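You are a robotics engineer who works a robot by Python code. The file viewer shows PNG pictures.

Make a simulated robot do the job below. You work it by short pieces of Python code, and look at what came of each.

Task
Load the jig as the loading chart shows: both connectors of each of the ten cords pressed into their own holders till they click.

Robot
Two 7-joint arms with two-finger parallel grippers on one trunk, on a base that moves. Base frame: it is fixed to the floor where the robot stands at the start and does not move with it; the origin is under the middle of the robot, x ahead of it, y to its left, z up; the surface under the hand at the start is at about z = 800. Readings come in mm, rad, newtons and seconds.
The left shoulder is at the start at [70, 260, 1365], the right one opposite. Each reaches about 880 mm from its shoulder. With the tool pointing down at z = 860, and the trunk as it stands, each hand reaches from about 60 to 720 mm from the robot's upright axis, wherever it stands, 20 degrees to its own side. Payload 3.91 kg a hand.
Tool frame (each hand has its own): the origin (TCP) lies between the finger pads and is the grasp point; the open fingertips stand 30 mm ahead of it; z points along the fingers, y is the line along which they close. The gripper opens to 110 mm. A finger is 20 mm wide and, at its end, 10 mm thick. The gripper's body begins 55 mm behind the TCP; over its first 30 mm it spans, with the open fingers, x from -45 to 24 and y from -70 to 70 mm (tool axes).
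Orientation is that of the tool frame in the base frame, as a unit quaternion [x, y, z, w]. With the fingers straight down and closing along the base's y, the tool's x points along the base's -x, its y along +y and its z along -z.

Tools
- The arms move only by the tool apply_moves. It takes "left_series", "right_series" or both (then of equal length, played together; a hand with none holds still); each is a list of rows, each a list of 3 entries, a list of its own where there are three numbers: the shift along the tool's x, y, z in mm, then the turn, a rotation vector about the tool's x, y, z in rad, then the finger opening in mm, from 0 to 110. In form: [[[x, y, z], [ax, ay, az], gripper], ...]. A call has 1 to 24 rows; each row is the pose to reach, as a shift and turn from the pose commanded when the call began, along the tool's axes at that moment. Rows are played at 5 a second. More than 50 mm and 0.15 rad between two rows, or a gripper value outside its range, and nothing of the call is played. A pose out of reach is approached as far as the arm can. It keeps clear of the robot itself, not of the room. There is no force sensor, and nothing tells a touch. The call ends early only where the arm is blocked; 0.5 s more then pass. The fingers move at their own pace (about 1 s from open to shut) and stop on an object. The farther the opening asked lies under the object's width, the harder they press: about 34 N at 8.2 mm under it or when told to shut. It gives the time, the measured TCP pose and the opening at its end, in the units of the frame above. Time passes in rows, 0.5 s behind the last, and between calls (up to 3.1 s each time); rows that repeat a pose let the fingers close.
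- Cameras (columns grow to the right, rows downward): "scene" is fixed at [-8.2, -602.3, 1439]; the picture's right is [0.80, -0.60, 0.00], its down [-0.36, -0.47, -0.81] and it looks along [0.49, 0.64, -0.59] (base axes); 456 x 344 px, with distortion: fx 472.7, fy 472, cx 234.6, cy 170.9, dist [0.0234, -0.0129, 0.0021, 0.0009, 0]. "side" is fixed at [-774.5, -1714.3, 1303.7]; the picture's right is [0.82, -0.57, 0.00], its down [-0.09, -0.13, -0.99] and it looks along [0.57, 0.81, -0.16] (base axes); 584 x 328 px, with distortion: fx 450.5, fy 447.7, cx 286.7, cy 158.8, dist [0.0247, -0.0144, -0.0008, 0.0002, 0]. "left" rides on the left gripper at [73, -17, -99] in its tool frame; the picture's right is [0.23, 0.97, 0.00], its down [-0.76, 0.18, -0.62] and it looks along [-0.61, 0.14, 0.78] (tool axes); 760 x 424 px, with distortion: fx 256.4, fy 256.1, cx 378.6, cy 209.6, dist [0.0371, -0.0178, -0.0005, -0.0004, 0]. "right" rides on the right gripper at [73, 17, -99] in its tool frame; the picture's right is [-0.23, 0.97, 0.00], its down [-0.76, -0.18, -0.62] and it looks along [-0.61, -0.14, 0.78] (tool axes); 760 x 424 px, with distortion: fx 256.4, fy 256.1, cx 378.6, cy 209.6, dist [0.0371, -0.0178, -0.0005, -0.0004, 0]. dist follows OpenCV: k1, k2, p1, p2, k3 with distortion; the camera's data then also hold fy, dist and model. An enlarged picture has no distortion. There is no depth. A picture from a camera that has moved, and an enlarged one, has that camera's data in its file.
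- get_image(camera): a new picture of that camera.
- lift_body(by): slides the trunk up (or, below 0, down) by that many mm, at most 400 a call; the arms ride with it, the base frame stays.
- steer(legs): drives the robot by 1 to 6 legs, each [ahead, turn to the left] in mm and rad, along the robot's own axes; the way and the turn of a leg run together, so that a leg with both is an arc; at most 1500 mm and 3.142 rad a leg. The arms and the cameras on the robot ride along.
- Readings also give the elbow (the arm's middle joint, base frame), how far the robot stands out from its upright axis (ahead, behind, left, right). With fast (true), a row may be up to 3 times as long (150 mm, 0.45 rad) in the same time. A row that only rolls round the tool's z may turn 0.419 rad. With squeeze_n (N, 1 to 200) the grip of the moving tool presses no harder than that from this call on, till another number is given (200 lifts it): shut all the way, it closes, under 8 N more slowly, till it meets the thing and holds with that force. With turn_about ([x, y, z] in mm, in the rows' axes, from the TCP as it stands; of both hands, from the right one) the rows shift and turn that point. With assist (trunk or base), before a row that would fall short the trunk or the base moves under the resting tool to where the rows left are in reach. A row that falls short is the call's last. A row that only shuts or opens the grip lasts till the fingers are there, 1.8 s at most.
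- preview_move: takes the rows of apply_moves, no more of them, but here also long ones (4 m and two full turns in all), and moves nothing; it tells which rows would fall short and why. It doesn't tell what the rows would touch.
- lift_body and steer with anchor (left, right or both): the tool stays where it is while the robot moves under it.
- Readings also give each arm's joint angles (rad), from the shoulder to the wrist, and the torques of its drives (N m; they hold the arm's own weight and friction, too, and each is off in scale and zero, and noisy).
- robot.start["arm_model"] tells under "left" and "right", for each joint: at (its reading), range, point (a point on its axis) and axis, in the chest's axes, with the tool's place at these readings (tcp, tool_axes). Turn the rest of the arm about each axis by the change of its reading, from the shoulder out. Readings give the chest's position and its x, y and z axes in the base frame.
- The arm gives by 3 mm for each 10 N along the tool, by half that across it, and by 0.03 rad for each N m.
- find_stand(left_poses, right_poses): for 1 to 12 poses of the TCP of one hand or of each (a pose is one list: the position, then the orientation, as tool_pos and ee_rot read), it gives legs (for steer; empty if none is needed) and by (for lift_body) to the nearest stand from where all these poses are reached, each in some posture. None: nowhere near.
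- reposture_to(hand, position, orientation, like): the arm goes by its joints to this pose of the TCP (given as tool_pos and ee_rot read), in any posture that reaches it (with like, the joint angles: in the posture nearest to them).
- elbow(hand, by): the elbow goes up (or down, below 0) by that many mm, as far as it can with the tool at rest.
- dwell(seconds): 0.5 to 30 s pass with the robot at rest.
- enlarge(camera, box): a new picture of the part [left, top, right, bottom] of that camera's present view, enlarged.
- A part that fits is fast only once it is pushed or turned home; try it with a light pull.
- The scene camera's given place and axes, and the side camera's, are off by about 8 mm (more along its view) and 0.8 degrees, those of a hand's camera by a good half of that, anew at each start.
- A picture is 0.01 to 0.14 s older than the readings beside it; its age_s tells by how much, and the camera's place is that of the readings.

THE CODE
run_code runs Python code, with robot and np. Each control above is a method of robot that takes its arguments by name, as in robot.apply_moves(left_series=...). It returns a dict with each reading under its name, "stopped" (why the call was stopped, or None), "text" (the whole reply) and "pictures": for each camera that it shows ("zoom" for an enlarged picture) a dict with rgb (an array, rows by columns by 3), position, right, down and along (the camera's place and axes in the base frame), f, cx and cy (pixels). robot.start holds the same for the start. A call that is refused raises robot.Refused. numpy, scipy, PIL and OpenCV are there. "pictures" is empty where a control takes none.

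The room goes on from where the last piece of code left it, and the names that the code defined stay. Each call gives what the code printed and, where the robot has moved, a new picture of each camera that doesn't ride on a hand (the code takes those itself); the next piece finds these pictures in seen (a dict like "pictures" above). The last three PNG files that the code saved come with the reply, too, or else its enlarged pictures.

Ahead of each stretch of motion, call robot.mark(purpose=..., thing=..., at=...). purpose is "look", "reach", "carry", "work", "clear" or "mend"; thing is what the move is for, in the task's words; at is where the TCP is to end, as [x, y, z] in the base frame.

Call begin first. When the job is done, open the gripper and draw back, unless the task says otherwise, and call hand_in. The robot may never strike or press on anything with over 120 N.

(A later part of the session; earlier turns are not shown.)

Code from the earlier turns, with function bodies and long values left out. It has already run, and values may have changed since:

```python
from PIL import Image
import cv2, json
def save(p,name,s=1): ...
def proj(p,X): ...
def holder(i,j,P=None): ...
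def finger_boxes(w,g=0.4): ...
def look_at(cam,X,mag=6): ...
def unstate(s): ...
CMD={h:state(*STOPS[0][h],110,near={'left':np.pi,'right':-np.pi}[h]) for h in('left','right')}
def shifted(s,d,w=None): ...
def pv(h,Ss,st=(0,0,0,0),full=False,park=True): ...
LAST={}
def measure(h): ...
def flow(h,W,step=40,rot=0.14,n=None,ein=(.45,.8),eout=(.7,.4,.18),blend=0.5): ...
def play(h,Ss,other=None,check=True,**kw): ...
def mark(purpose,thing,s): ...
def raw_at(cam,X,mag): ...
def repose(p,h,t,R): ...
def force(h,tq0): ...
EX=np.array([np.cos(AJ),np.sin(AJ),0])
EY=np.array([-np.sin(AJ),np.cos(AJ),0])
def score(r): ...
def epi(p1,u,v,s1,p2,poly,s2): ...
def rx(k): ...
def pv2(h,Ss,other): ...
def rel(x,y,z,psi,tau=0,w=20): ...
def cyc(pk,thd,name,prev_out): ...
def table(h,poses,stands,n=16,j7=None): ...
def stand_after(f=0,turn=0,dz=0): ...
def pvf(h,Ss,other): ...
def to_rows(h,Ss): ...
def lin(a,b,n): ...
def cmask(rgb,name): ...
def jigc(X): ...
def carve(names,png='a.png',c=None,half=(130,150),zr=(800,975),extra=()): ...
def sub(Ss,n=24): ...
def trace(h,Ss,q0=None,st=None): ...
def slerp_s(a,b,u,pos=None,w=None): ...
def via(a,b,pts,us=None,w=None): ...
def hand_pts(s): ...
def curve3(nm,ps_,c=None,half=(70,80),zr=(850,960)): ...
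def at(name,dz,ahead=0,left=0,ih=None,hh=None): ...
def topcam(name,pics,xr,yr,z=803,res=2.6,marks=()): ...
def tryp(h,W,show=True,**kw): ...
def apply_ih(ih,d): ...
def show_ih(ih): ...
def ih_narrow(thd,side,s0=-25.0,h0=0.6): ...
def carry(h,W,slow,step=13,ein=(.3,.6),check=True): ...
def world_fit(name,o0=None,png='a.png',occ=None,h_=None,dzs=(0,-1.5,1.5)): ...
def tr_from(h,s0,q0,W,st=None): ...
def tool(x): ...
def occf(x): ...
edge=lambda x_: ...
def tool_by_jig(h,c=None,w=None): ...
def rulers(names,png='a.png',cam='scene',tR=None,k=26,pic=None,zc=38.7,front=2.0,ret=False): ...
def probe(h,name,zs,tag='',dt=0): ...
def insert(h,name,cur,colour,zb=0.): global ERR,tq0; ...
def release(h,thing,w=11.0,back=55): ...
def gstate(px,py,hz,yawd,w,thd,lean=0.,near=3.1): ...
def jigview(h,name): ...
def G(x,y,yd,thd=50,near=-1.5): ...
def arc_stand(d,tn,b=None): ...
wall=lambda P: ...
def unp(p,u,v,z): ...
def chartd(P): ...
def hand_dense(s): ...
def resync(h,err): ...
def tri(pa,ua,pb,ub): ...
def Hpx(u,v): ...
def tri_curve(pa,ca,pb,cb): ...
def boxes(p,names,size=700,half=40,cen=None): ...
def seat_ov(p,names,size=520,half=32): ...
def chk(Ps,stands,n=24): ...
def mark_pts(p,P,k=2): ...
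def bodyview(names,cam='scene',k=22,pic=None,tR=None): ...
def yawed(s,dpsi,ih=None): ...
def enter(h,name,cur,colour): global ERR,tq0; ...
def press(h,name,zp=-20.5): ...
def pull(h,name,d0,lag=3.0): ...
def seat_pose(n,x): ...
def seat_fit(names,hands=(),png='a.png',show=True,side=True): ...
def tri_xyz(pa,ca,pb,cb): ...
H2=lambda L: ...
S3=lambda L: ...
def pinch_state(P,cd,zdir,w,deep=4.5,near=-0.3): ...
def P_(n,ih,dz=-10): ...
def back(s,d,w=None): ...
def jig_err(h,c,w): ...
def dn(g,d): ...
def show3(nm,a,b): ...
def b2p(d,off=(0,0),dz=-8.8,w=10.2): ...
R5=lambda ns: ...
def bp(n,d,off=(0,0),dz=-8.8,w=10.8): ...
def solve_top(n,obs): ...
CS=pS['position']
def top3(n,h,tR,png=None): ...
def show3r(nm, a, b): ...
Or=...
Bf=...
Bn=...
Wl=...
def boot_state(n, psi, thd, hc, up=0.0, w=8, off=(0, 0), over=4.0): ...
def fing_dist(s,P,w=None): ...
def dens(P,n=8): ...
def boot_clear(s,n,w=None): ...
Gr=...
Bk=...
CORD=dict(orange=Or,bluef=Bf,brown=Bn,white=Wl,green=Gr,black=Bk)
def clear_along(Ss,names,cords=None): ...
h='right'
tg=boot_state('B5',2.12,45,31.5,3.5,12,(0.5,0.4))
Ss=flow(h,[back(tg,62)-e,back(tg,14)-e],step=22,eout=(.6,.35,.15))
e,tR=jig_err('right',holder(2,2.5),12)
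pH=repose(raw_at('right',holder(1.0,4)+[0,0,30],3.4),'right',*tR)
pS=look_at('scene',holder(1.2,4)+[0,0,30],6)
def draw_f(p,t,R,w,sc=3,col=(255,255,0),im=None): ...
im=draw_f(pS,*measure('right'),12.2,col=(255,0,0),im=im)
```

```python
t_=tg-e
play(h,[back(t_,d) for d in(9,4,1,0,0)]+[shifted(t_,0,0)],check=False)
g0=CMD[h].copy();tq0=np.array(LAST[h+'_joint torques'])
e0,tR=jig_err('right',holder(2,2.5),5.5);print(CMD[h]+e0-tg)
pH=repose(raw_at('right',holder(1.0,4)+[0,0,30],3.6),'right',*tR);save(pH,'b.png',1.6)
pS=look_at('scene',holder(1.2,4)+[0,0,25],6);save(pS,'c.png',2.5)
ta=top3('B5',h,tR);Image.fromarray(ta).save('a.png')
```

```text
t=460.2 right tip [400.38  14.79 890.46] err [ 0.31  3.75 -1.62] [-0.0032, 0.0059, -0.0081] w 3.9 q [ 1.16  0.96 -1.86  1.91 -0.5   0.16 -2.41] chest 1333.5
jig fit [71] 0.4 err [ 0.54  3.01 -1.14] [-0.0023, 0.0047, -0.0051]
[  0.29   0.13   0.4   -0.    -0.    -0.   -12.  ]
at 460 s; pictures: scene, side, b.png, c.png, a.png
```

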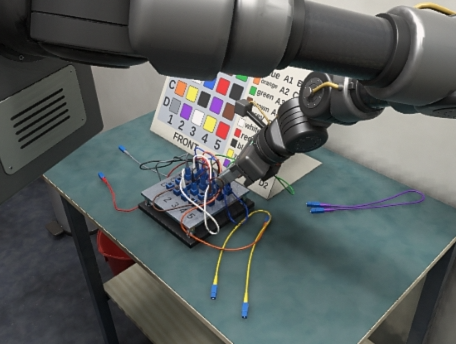

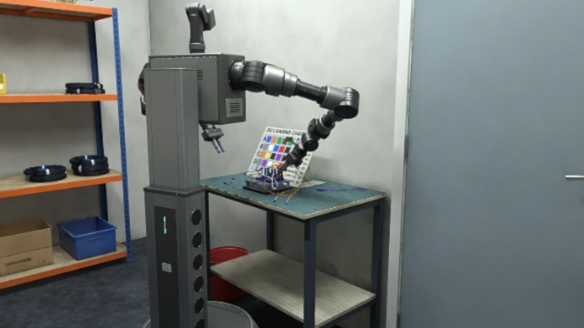

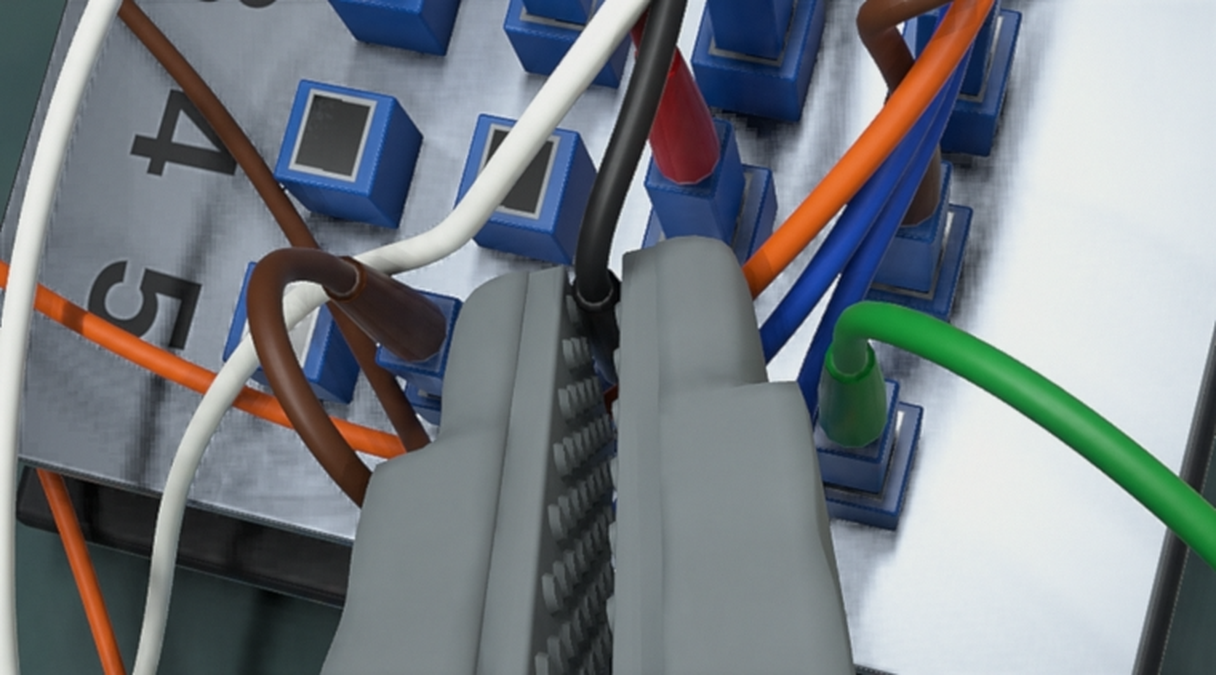

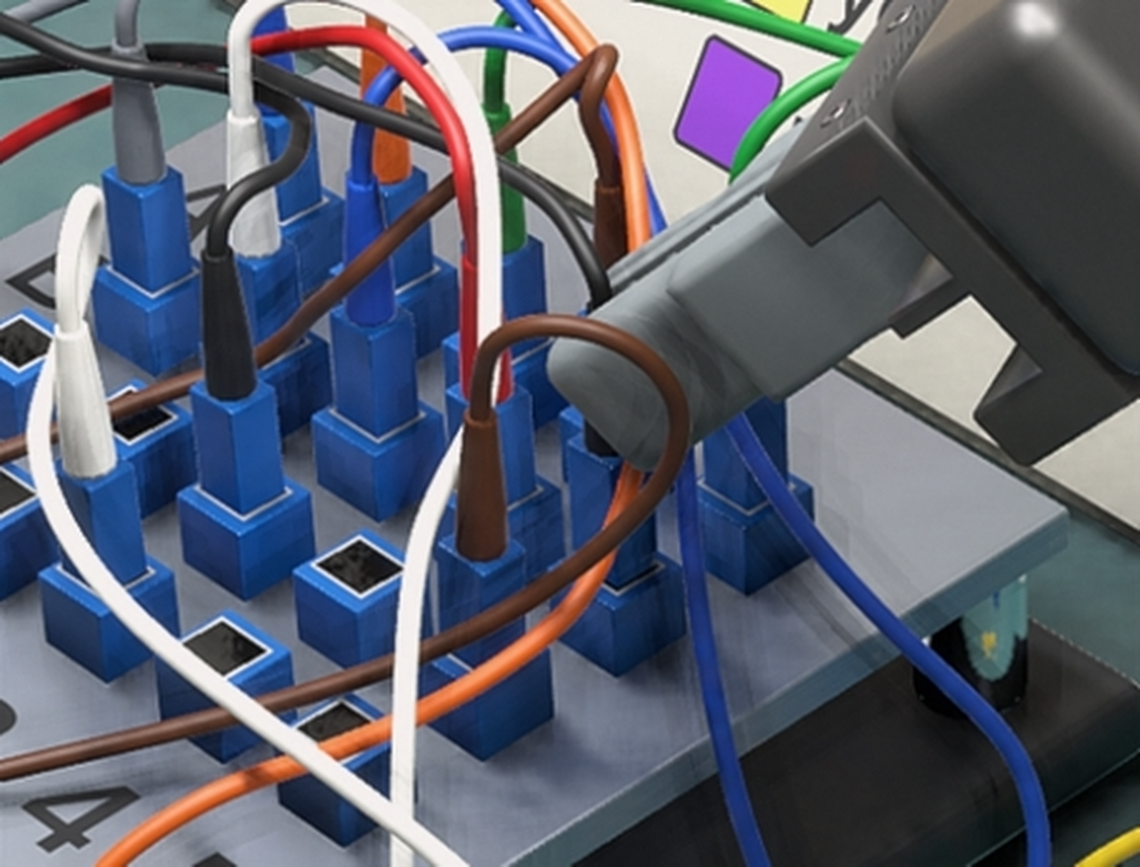

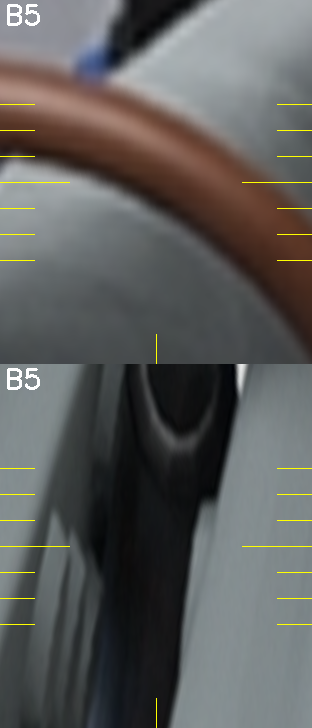

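```python
g1=shifted(g0,-0.8*EX-0.4*EY)
play(h,[dn(g1,d) for d in(0.8,2.5,5,8,10.5,10.5)],check=False);print('force',force(h,tq0))
e1,tR=jig_err('right',holder(2,2.5),5.5);print('moved',CMD[h][:3]+e1[:3]-g0[:3]-e0[:3])
Image.fromarray(np.hstack([bodyview(['B5','A5'],cam='scene',k=22)])).save('b.png')
tb=top3('B5',h,tR);Image.fromarray(np.hstack([ta,tb])).save('a.png')
```

```text
t=461.5 right tip [400.02  16.49 888.74] err [0.7  5.95 7.16] [-0.0025, 0.0224, -0.0138] w 3.4 q [ 1.14  0.96 -1.86  1.89 -0.48  0.18 -2.44] chest 1332.6
force [  0.1    1.15 -17.61]
jig fit [68] 0.43 err [0.76 3.73 6.23] [-0.0001, 0.0206, -0.0116]
moved [-0.52  0.22 -3.12]
at 462 s; pictures: scene, side, b.png, a.png
```

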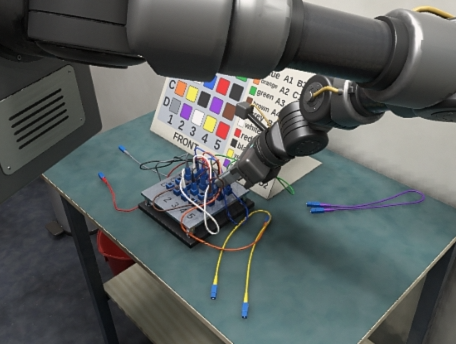

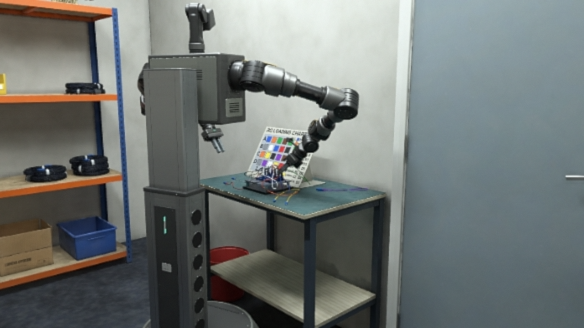

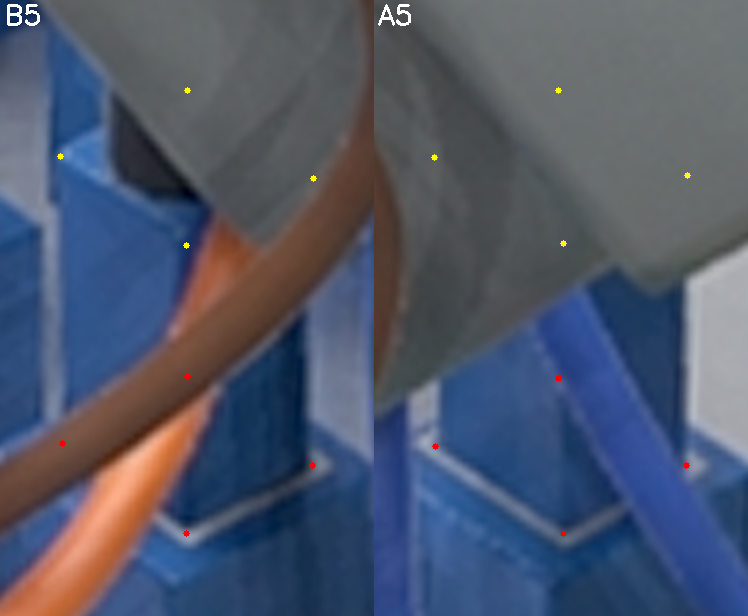

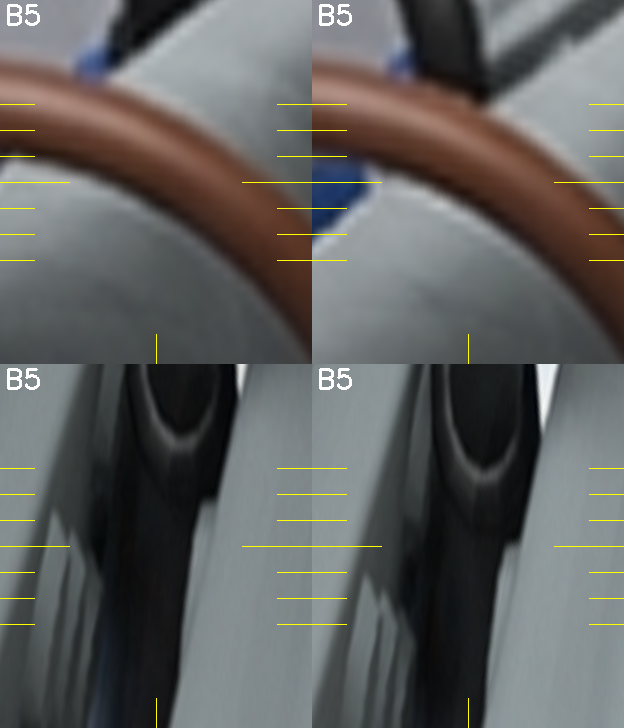

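```python
g2=shifted(g1,-0.7*EY-0.1*EX)
play(h,[dn(g2,d) for d in(11.8,12.8,12.8)],check=False);print('force',force(h,tq0))
e1,tR=jig_err('right',holder(2,2.5),5.5);m1=CMD[h][:3]+e1[:3]-g0[:3]-e0[:3];print('moved',m1)
bv1=bodyview(['B5'],cam='scene',k=22)
g3=shifted(g1,0.1*EY)
zb=-m1[2]
play(h,[dn(g2,8),dn(g3,zb),dn(g3,zb-2),dn(g3,zb-3.3),dn(g3,zb-3.3)],check=False);print('force',force(h,tq0))
e2,tR=jig_err('right',holder(2,2.5),5.5);print('moved',CMD[h][:3]+e2[:3]-g0[:3]-e0[:3])
Image.fromarray(np.hstack([bv1,bodyview(['B5'],cam='scene',k=22)])).save('b.png')
```

```text
t=462.2 right tip [399.62  15.23 886.86] err [0.31 5.4  7.58] [-0.0012, 0.027, -0.0128] w 3.6 q [ 1.14  0.96 -1.86  1.88 -0.48  0.18 -2.44] chest 1332.6
force [  0.4    0.72 -21.49]
jig fit [70] 0.38 err [0.94 4.49 7.86] [0.0001, 0.0259, -0.0115]
moved [-0.35  0.27 -3.8 ]
t=463.3 right tip [400.29  15.82 886.01] err [ 0.98  5.18 -5.57] [-0.0036, -0.0009, -0.0073] w 3.5 q [ 1.15  0.95 -1.85  1.91 -0.5   0.15 -2.42] chest 1332.2
force [ 0.17 -1.36  7.44]
jig fit [68] 0.35 err [ 1.06  3.38 -4.27] [-0.0027, -0.0009, -0.0041]
moved [-0.23 -0.03 -3.63]
at 463 s; pictures: scene, side, b.png
```

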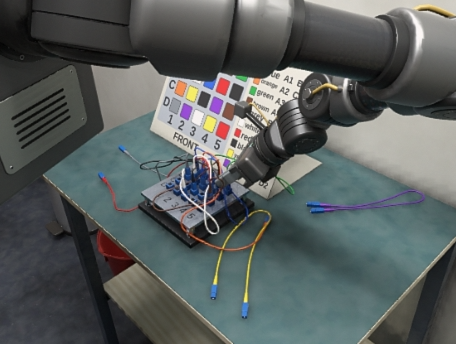

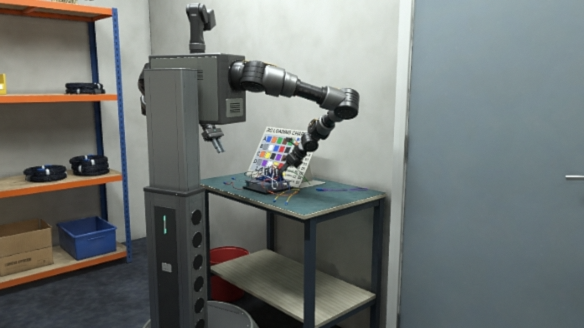

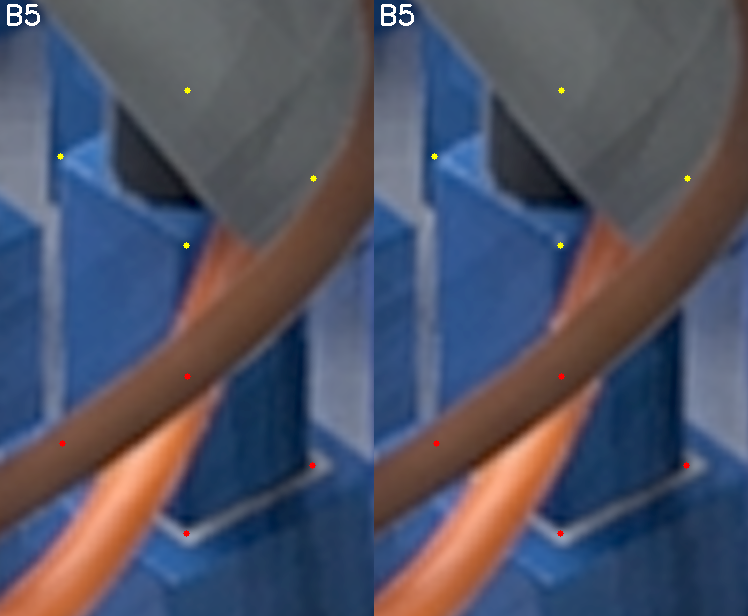

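```python
for n,psis,off in(('A5',(1.5,1.7,1.9,2.1),(0.2,-0.1)),('C5',(0.5,0.8,1.1,1.4),(0.3,-2.4))):
  for psi in psis:
    s=boot_state(n,psi,45,31.5,0.7,10,off);print(n,psi,end=' ');clear_along([back(s,50),back(s,20),s],[m for m in('A5','B5','C5','B4','A4','D3') if m!=n])
```

```text
A5 1.5 {'orange': -1.5, 'bluef': 2.0, 'brown': 2.8, 'white': 17.8, 'green': 3.0, 'black': 5.9} {'B5': 5.3, 'C5': 27.8, 'B4': 17.4, 'A4': 17.2, 'D3': 68.5} chart 91
A5 1.7 {'orange': 0.6, 'bluef': 3.9, 'brown': 9.0, 'white': 18.4, 'green': 2.9, 'black': 6.5} {'B5': 6.1, 'C5': 30.0, 'B4': 19.6, 'A4': 18.3, 'D3': 69.4} chart 87
A5 1.9 {'orange': 2.3, 'bluef': 5.1, 'brown': 14.8, 'white': 19.5, 'green': 2.9, 'black': 7.3} {'B5': 5.9, 'C5': 29.9, 'B4': 22.3, 'A4': 17.3, 'D3': 71.0} chart 70
A5 2.1 {'orange': 3.8, 'bluef': 5.8, 'brown': 19.5, 'white': 21.5, 'green': -1.7, 'black': 8.5} {'B5': 6.4, 'C5': 30.1, 'B4': 25.3, 'A4': 15.9, 'D3': 73.2} chart 48
C5 0.5 {'orange': 12.0, 'bluef': 28.2, 'brown': 2.6, 'white': -0.8, 'green': 40.5, 'black': 19.4} {'A5': 39.0, 'B5': 16.6, 'B4': 25.3, 'A4': 47.6, 'D3': 36.6} chart 146
C5 0.8 {'orange': 11.7, 'bluef': 25.1, 'brown': 2.8, 'white': -2.0, 'green': 36.1, 'black': 16.7} {'A5': 34.6, 'B5': 13.7, 'B4': 28.6, 'A4': 47.4, 'D3': 37.6} chart 142
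C5 1.1 {'orange': 9.8, 'bluef': 22.0, 'brown': 1.4, 'white': -0.7, 'green': 32.8, 'black': 12.6} {'A5': 31.2, 'B5': 9.4, 'B4': 28.8, 'A4': 43.2, 'D3': 38.4} chart 138
C5 1.4 {'orange': 7.0, 'bluef': 18.3, 'brown': -1.5, 'white': 1.6, 'green': 31.1, 'black': 9.6} {'A5': 29.5, 'B5': 6.0, 'B4': 25.9, 'A4': 39.4, 'D3': 40.9} chart 133
at 463 s; pictures: none, as the robot has not moved
```

```python
s=dn(g3,3.6)
mark('clear','black connector in B5',back(s,25))
play(h,[s,s,shifted(s,0,10)],check=False)
e=np.array([0.7,3.0,-1.2,-0.002,0.004,-0.004,0]);s=CMD[h].copy()
tg=boot_state('A5',1.83,45,31.5,0.6,10,(0.2,-0.1))
Ss=flow(h,[back(s,24),back(tg,27)-e,back(tg,10)-e],step=13,ein=(.3,.7),eout=(.6,.3))
clear_along([q+e for q in Ss[1:]],['A5','B5','C5','A4'])
mark('mend','green connector in A5',tg)
play(h,Ss)
e,tR=jig_err('right',holder(2,2.5),10)
pH=repose(raw_at('right',holder(0.6,4)+[0,0,30],3.4),'right',*tR);save(pH,'b.png',1.6)
Image.fromarray(np.vstack([R5(['B5','C5','A5','A4','B4']),rulers(['B5','C5','A5','A4','B4'],cam='right',tR=tR,ret=True)])).save('a.png')
```

```text
t=464.7 right tip [398.48  14.67 886.25] err [-0.83  4.04 -2.23] [-0.0033, 0.0037, -0.01] w 10.5 q [ 1.15  0.96 -1.85  1.9  -0.5   0.15 -2.42] chest 1332.6
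{'orange': 7.2, 'bluef': 10.3, 'brown': 0.2, 'white': 17.0, 'green': 3.3, 'black': 4.8} {'A5': 3.7, 'B5': 6.1, 'C5': 14.4, 'A4': 21.2} chart 69
t=466.4 right tip [424.85  10.32 896.09] err [0.67 4.02 0.18] [-0.0006, 0.0055, -0.006] w 10.5 q [ 1.11  1.04 -1.84  1.99 -0.36 -0.01 -2.25] chest 1330.1
jig fit [73] 0.35 err [ 0.98  2.76 -0.74] [0.0022, 0.0069, -0.0052]
at 466 s; pictures: scene, side, b.png, a.png
```

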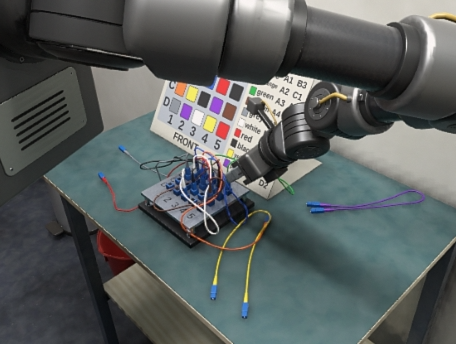

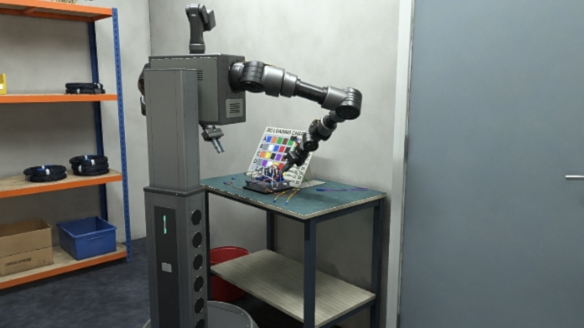

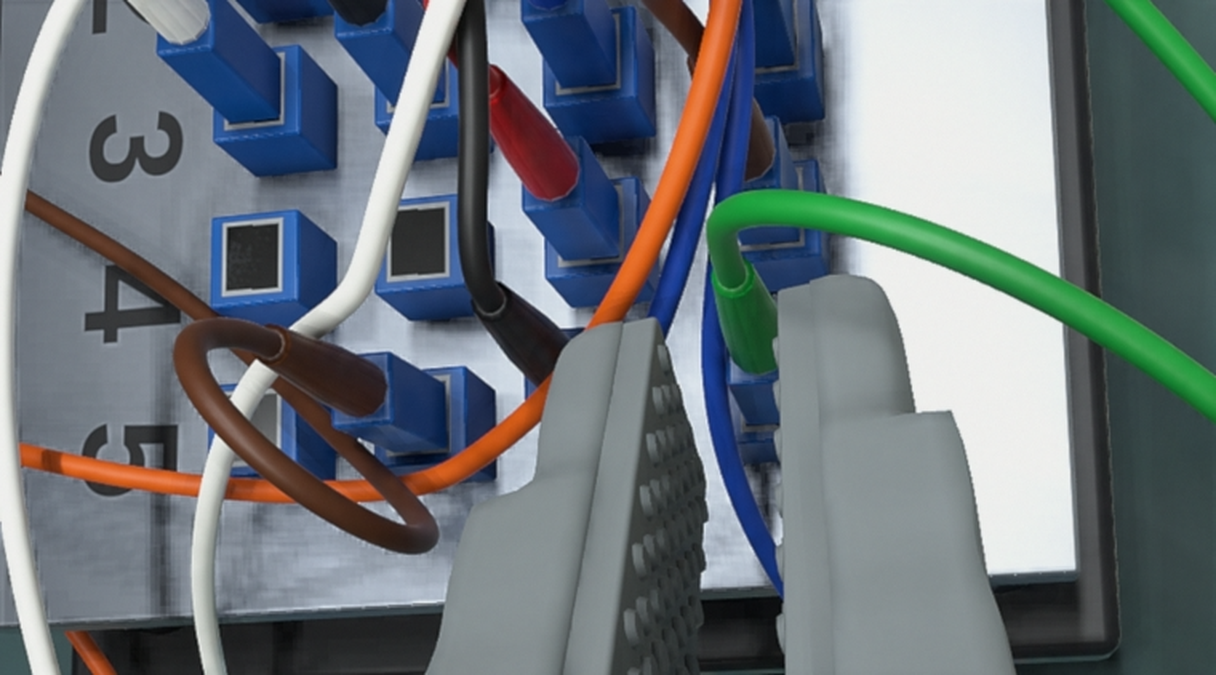

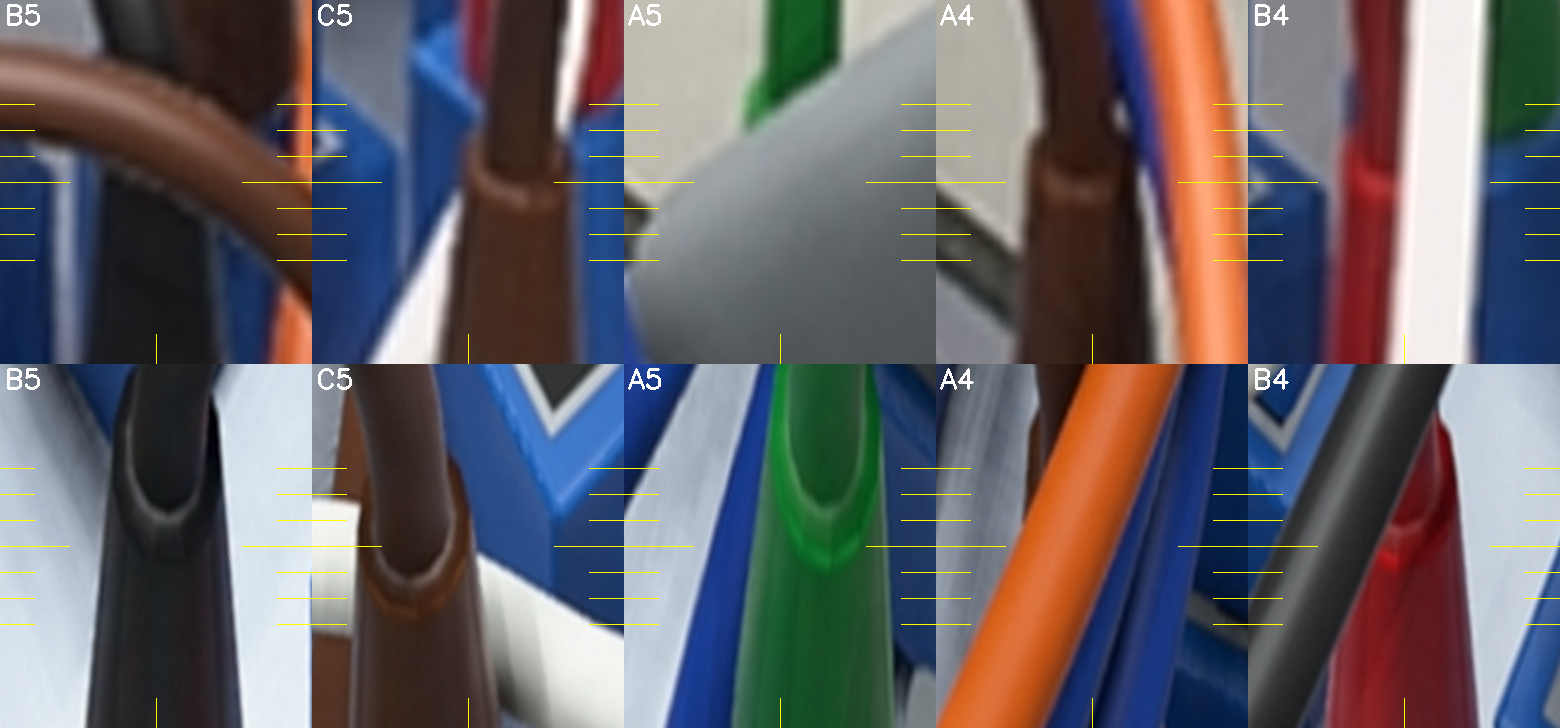

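```python
CH=pH['position'];xa=solve_top('A5',[(CS,0.9,2.0),(CH,1.8,0.0)]);solve_top('B5',[(CS,-0.3,0.1),(CH,0.35,0.2)])
def boot_press(n,psi,thd,hc,x,w,k=2.4,F=21,cpt=None):
    global g0,tq0,e0,e1,tR,g1,zb
    cpt=holder(2,2.5) if cpt is None else cpt;f=(hc+10)/49
    tg=boot_state(n,psi,thd,hc,x[2],w,(f*(x@EX),f*(x@EY)));t_=tg-e;d=np.linalg.norm(CMD[h][:3]-t_[:3])
    play(h,[back(t_,d*u) for u in(.6,.22,0,0)]+[shifted(t_,0,0)],check=False,squeeze_n=200)
    g0=CMD[h].copy();tq0=np.array(LAST[h+'_joint torques'])
    e0,tR=jig_err(h,cpt,5.5);dv=(g0+e0-tg)[:3];print('tool off',dv)
    if not 2.8<LAST[h+'_gripper_width']<6.5: print('odd width');return
    t,R=unstate(g0);y=R[:,1];xx=np.r_[x[:2],0]*f;c=xx-y*(xx@y)+y*((xx+dv)@y)
    g1=shifted(g0,-c);D=x[2]+F/k
    cr=-np.r_[R[:2,2],0]*CREEP[h]
    play(h,[shifted(dn(g1,D*u),cr*u) for u in(.12,.35,.62,.85,1,1)],check=False);print('force',force(h,tq0))
    e1,tR=jig_err(h,cpt,5.5);m=CMD[h][:3]+e1[:3]-g0[:3]-e0[:3];print('moved',m,'wanted',-c);zb=-m[2]
def boot_pull(lag=3.2,cpt=None):
    global e2,tR
    cpt=holder(2,2.5) if cpt is None else cpt
    play(h,[dn(g1,d) for d in(zb+4,zb,zb-lag*.6,zb-lag,zb-lag)],check=False);print('force',force(h,tq0))
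    e2,tR=jig_err(h,cpt,5.5);print('moved',CMD[h][:3]+e2[:3]-g0[:3]-e0[:3])
CREEP={'right':1.0,'left':0.3}
boot_press('A5',1.83,45,31.5,xa,10)
Image.fromarray(bodyview(['A5','B5'],cam='scene',k=22)).save('b.png')
```

```text
A5 ahead 1.75 left 0.52 up 0.84 res [ 0.05 -0.03 -0.    0.14]
B5 ahead 0.06 left 0.46 up -0.23 res [ 0.05 -0.04  0.01  0.12]
t=468.0 right tip [423.17  18.02 887.22] err [-0.12  3.93 -1.41] [-0.0039, 0.0091, -0.0071] w 3.7 q [ 1.09  1.02 -1.84  1.98 -0.34 -0.03 -2.24] chest 1330.1
jig fit [68] 0.33 err [-0.19  2.33 -1.17] [-0.0032, 0.0102, -0.0035]
tool off [-1.17 -0.42 -0.43]
t=469.6 right tip [424.36  18.28 886.63] err [1.1  5.18 7.6 ] [-0.0012, 0.0229, -0.0106] w 3.6 q [ 1.08  1.02 -1.83  1.96 -0.33 -0.01 -2.26] chest 1330.5
force [  0.92   1.93 -17.88]
jig fit [68] 0.35 err [0.46 3.88 7.6 ] [-0.0006, 0.0248, -0.0082]
moved [ 0.61  0.56 -0.83] wanted [-0.22 -0.31 -0.01]
at 470 s; pictures: scene, side, b.png
```

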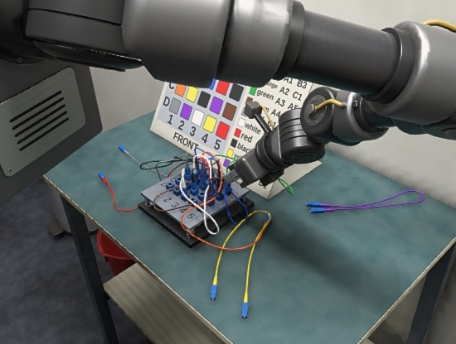

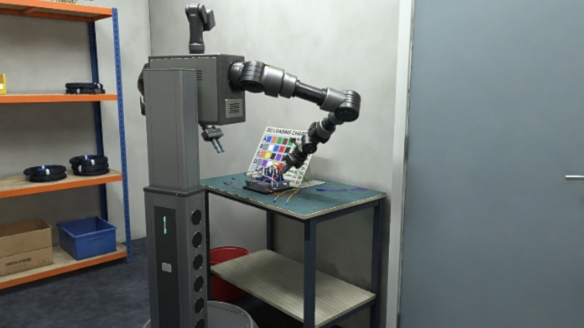

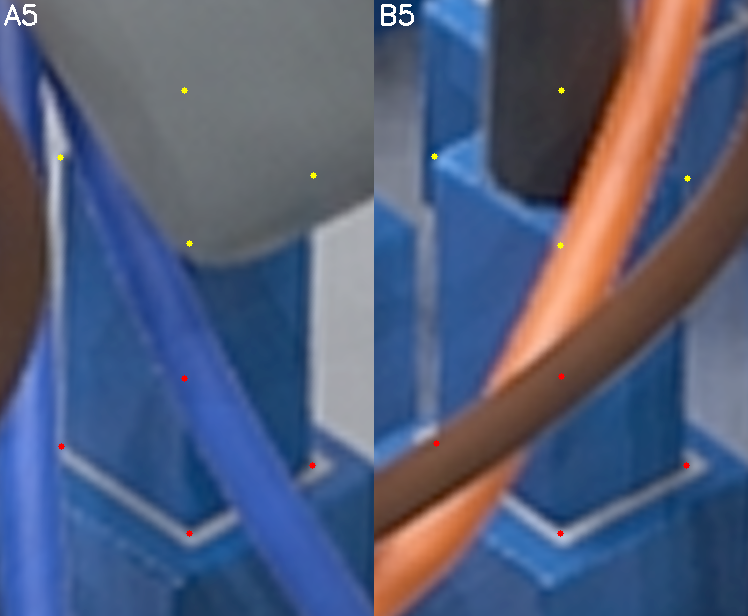

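```python
s=shifted(CMD[h],[-0.5,-0.6,0])
play(h,[dn(s,1.2),dn(s,2.2),dn(s,2.2)],check=False);print('force',force(h,tq0))
e1,tR=jig_err(h,holder(2,2.5),5.5);m=CMD[h][:3]+e1[:3]-g0[:3]-e0[:3];print('moved',m);zb=-m[2]
boot_pull()
```

```text
t=470.3 right tip [423.16  18.33 885.3 ] err [0.4  5.83 8.47] [-0.0004, 0.0301, -0.0127] w 3.5 q [ 1.08  1.02 -1.83  1.96 -0.32 -0.   -2.26] chest 1330.6
force [  0.72  -0.07 -20.06]
jig fit [69] 0.29 err [0.86 4.53 9.52] [-0.0004, 0.0305, -0.0108]
moved [ 0.52  0.61 -1.11]
t=471.4 right tip [424.26  17.19 886.84] err [ 1.18  3.42 -3.88] [-0.0003, -0.0001, -0.0026] w 3.7 q [ 1.09  1.01 -1.83  1.97 -0.36 -0.04 -2.24] chest 1330.8
force [ 2.49 -1.38  9.37]
jig fit [72] 0.34 err [ 0.18  2.77 -4.17] [-0.0004, 0.0002, -0.0005]
moved [ 0.15  0.13 -0.91]
at 471 s; pictures: scene, side, 3921_zoom.png, 3926_zoom.png
```

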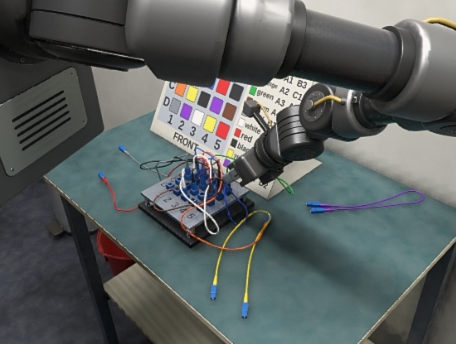

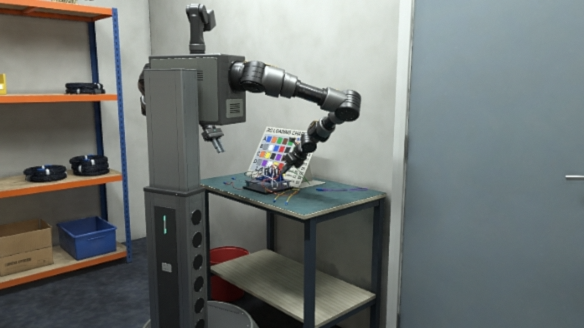

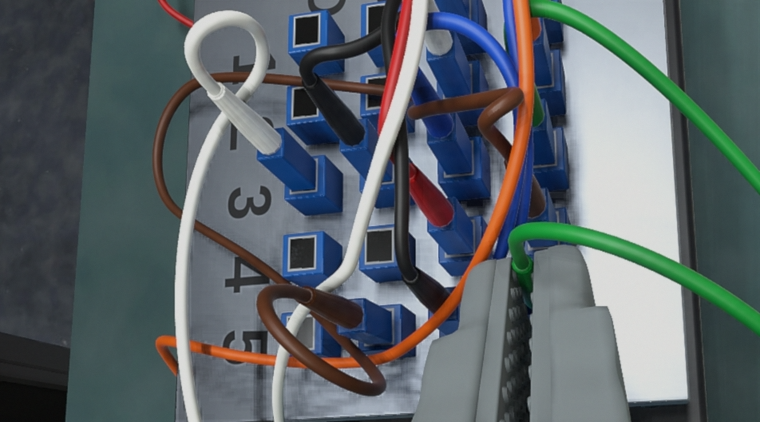

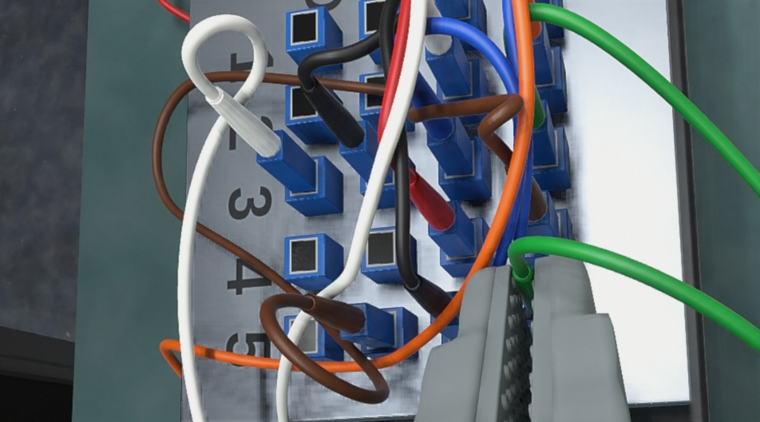

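```python
s=dn(g1,zb-0.1)
mark('clear','green connector in A5',back(s,40))
play(h,[s,s,shifted(s,0,10)],check=False)
e=np.array([0.6,2.5,-0.8,-0.001,0.005,-0.004,0]);s=CMD[h].copy()
xc=np.array([0,0,0.7])+0.3*EX-2.8*EY
tg=boot_state('C5',1.12,45,31.5,0.7,10,(0.25,-2.35))
Ss=flow(h,[back(s,30),shifted(back(s,52),[-10,0,3]),shifted(back(tg,52)-e,[6,-3,3]),back(tg,34)-e,back(tg,11)-e],step=17,ein=(.3,.7),eout=(.6,.3))
clear_along([q+e for q in Ss[1:]],['A5','B5','C5','A4'])
mark('mend','brown connector in C5',tg)
play(h,Ss)
e,tR=jig_err('right',holder(2,2.5),10)
pH=repose(raw_at('right',holder(1.8,3.6)+[0,0,30],3.2),'right',*tR);save(pH,'b.png',1.6)
Image.fromarray(np.vstack([R5(['B5','C5','A5','A4','B4']),rulers(['B5','C5','A5','A4','B4'],cam='right',tR=tR,ret=True)])).save('a.png')
```

```text
t=472.5 right tip [424.18  17.56 887.09] err [ 1.1   3.79 -0.52] [-0.0007, 0.003, -0.0064] w 9.9 q [ 1.09  1.01 -1.83  1.97 -0.35 -0.03 -2.24] chest 1329.8
{'orange': 16.7, 'bluef': 19.6, 'brown': 3.0, 'white': 10.3, 'green': 6.6, 'black': 12.4} {'A5': 9.4, 'B5': 13.7, 'C5': 6.7, 'A4': 29.8} chart 84
t=475.6 right tip [370.66   2.27 895.84] err [ 0.97  3.85 -0.48] [0.0033, 0.0058, -0.0015] w 9.9 q [ 0.64  1.02 -1.79  2.36  0.39 -0.87 -2.35] chest 1328.1
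jig fit [56] 0.36 err [ 0.72  1.55 -0.71] [0.0028, 0.0062, -0.0018]
at 476 s; pictures: scene, side, b.png, a.png
```

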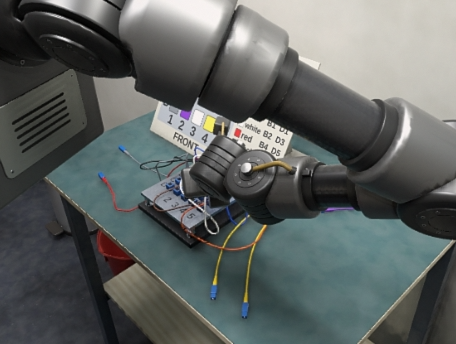

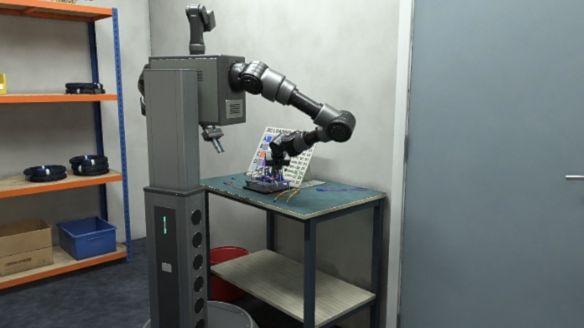

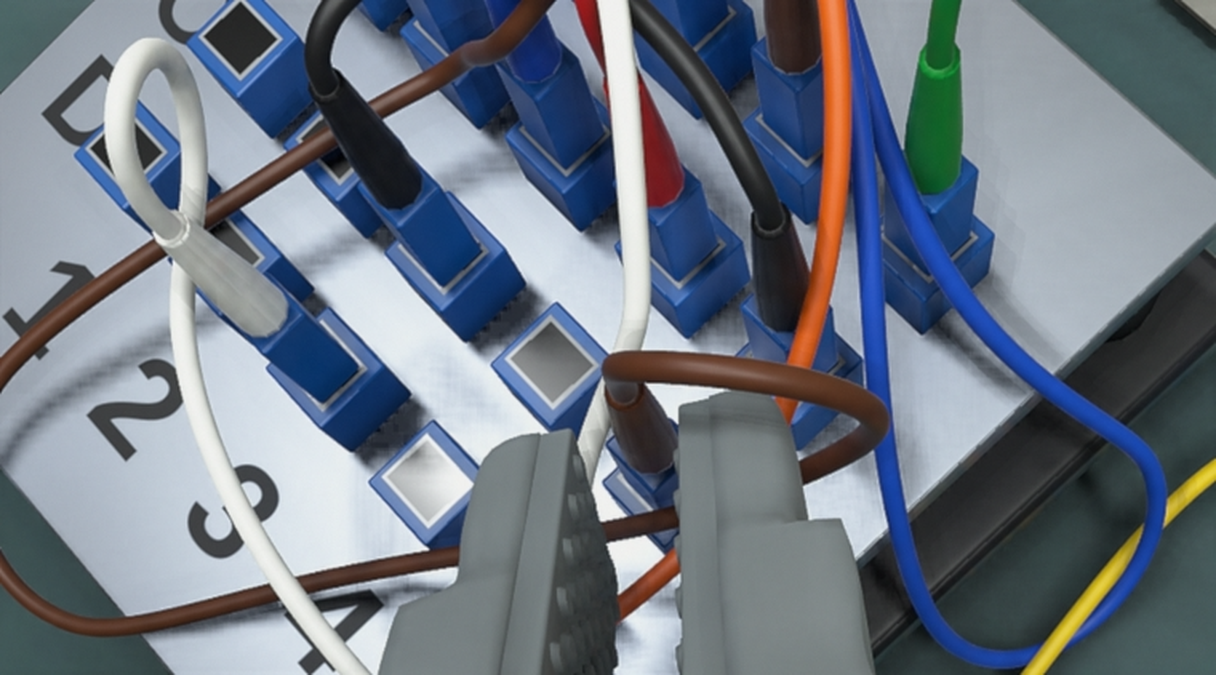

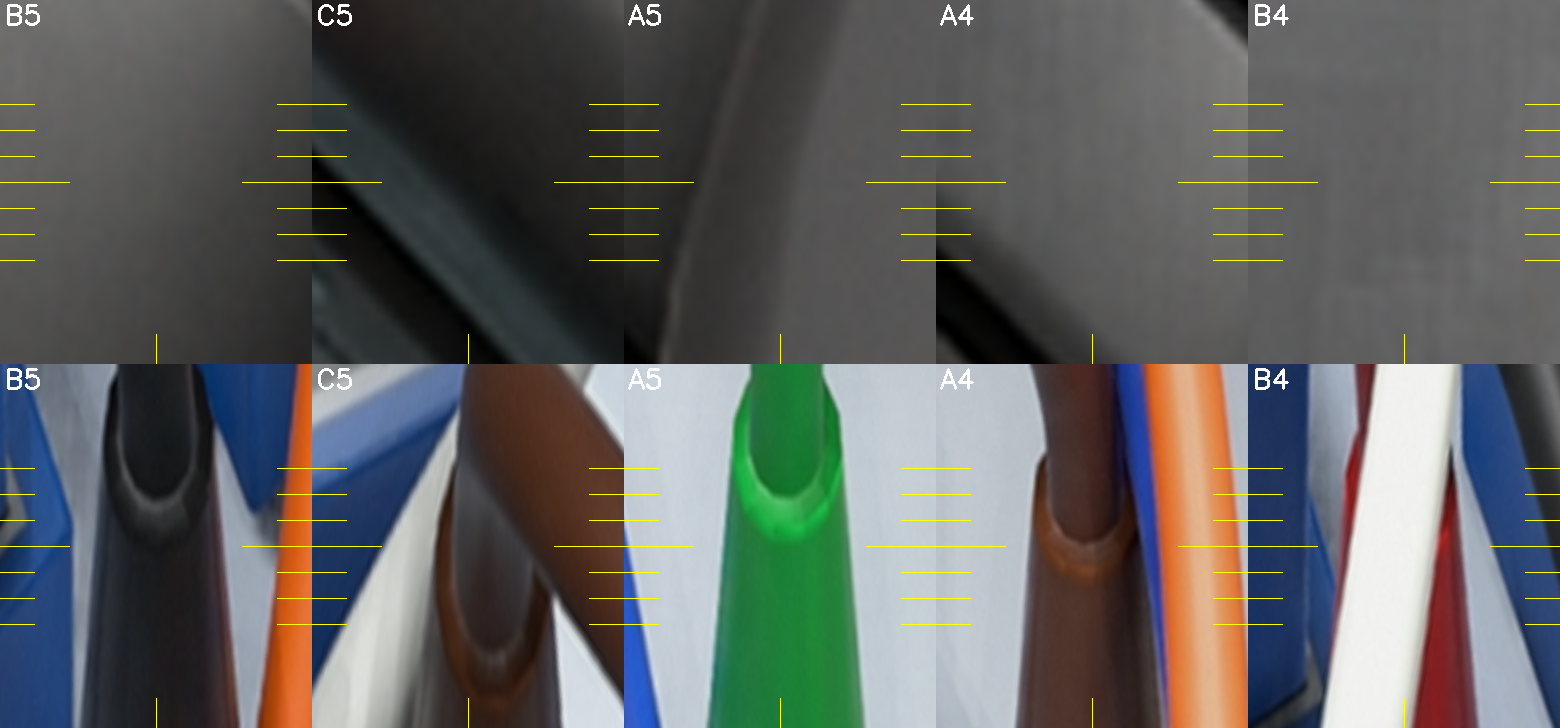

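```python
boot_press('C5',1.12,45,31.8,xc,10,k=2.5,F=23)
pH=repose(raw_at('right',holder(1.8,3.6)+[0,0,30],3.2),'right',*tR);save(pH,'b.png',1.6)
Image.fromarray(rulers(['C5','B5'],cam='right',tR=tR,ret=True)).save('a.png')
```

```text
t=477.3 right tip [374.51  11.8  888.58] err [ 1.54  5.47 -0.17] [-0.0004, 0.0079, 0.0009] w 3.6 q [ 0.66  0.98 -1.81  2.32  0.4  -0.87 -2.33] chest 1330.7
jig fit [54] 0.34 err [ 0.69  3.07 -0.89] [-0.0007, 0.0077, 0.0008]
tool off [-0.03  1.52 -0.18]
t=478.6 right tip [373.52  12.82 886.79] err [0.8  5.1  7.95] [-0.0009, 0.0297, 0.0015] w 3.6 q [ 0.64  0.97 -1.8   2.31  0.43 -0.84 -2.36] chest 1330.6
force [ -0.62   0.2  -17.25]
jig fit [48] 0.3 err [1.13 3.97 7.87] [-0.0012, 0.0301, 0.0018]
moved [ 0.2   2.29 -1.15] wanted [ 0.06  2.03 -0.  ]
at 479 s; pictures: scene, side, b.png, a.png
```

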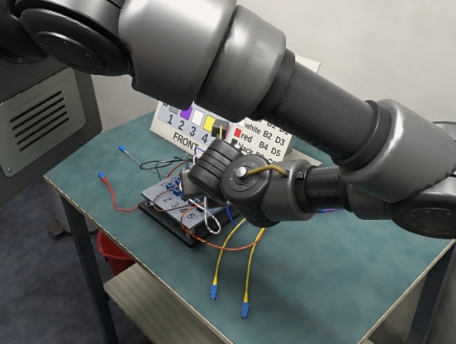

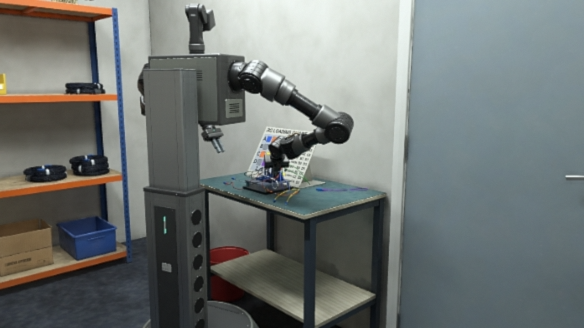

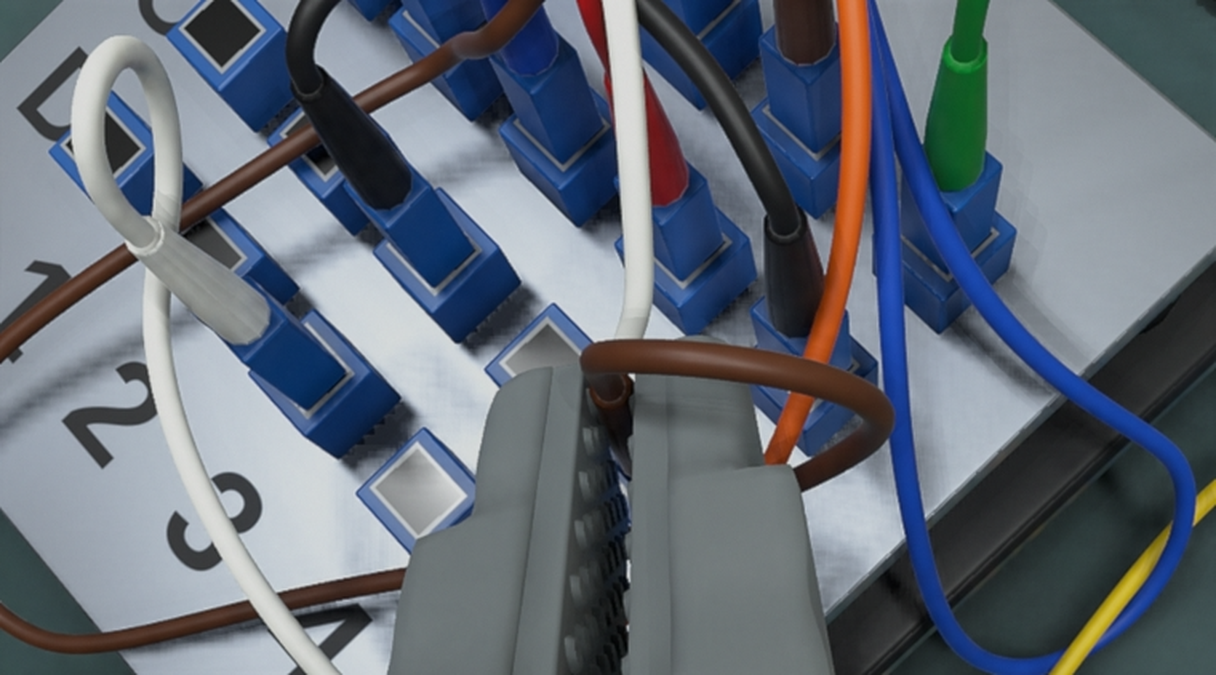

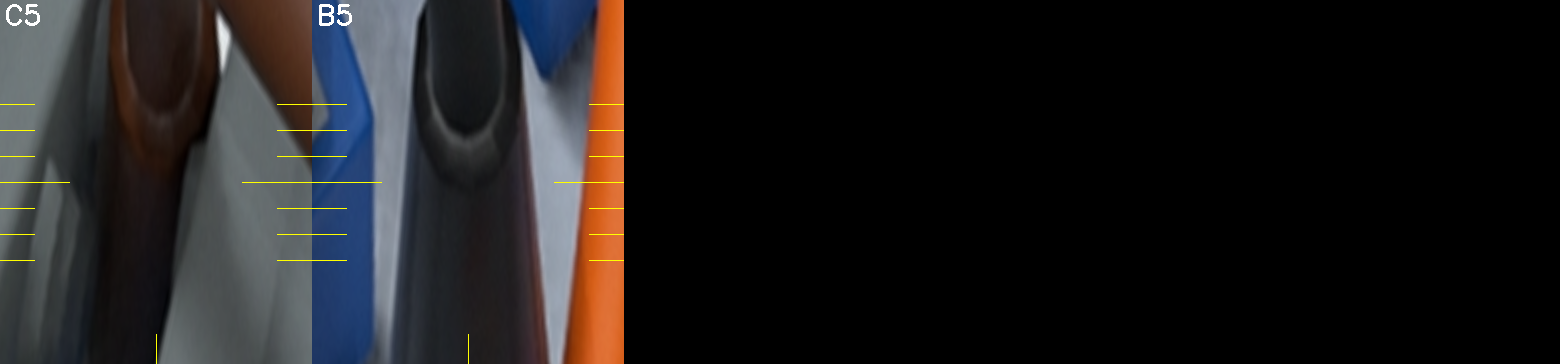

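```python
s=shifted(CMD[h],[-0.2,-0.5,0])
play(h,[dn(s,1.3),dn(s,2.4),dn(s,2.4)],check=False);print('force',force(h,tq0))
e1,tR=jig_err(h,holder(2,2.5),5.5);m=CMD[h][:3]+e1[:3]-g0[:3]-e0[:3];print('moved',m);zb=-m[2]
boot_pull(3.4)
Image.fromarray(rulers(['C5','B5'],cam='right',tR=tR,ret=True)[:,:624]).save('a.png')
```

```text
t=479.3 right tip [375.52  14.31 886.19] err [3.   7.08 9.75] [0.0005, 0.0364, 0.0019] w 3.6 q [ 0.63  0.98 -1.8   2.3   0.44 -0.83 -2.37] chest 1330.6
force [ -1.44  -0.58 -20.96]
jig fit [46] 0.3 err [1.4  4.51 9.7 ] [-0.0001, 0.0365, 0.0025]
moved [ 0.27  2.33 -1.72]
t=480.4 right tip [373.14  13.16 886.26] err [ 0.12  4.8  -4.17] [-0.0006, -0.0007, 0.002] w 3.6 q [ 0.67  0.97 -1.81  2.32  0.38 -0.88 -2.31] chest 1330.7
force [0.99 2.25 6.02]
jig fit [51] 0.35 err [ 0.75  3.23 -3.96] [0.0003, 0.0002, 0.0017]
moved [ 0.13  2.19 -1.4 ]
at 480 s; pictures: scene, side, a.png
```

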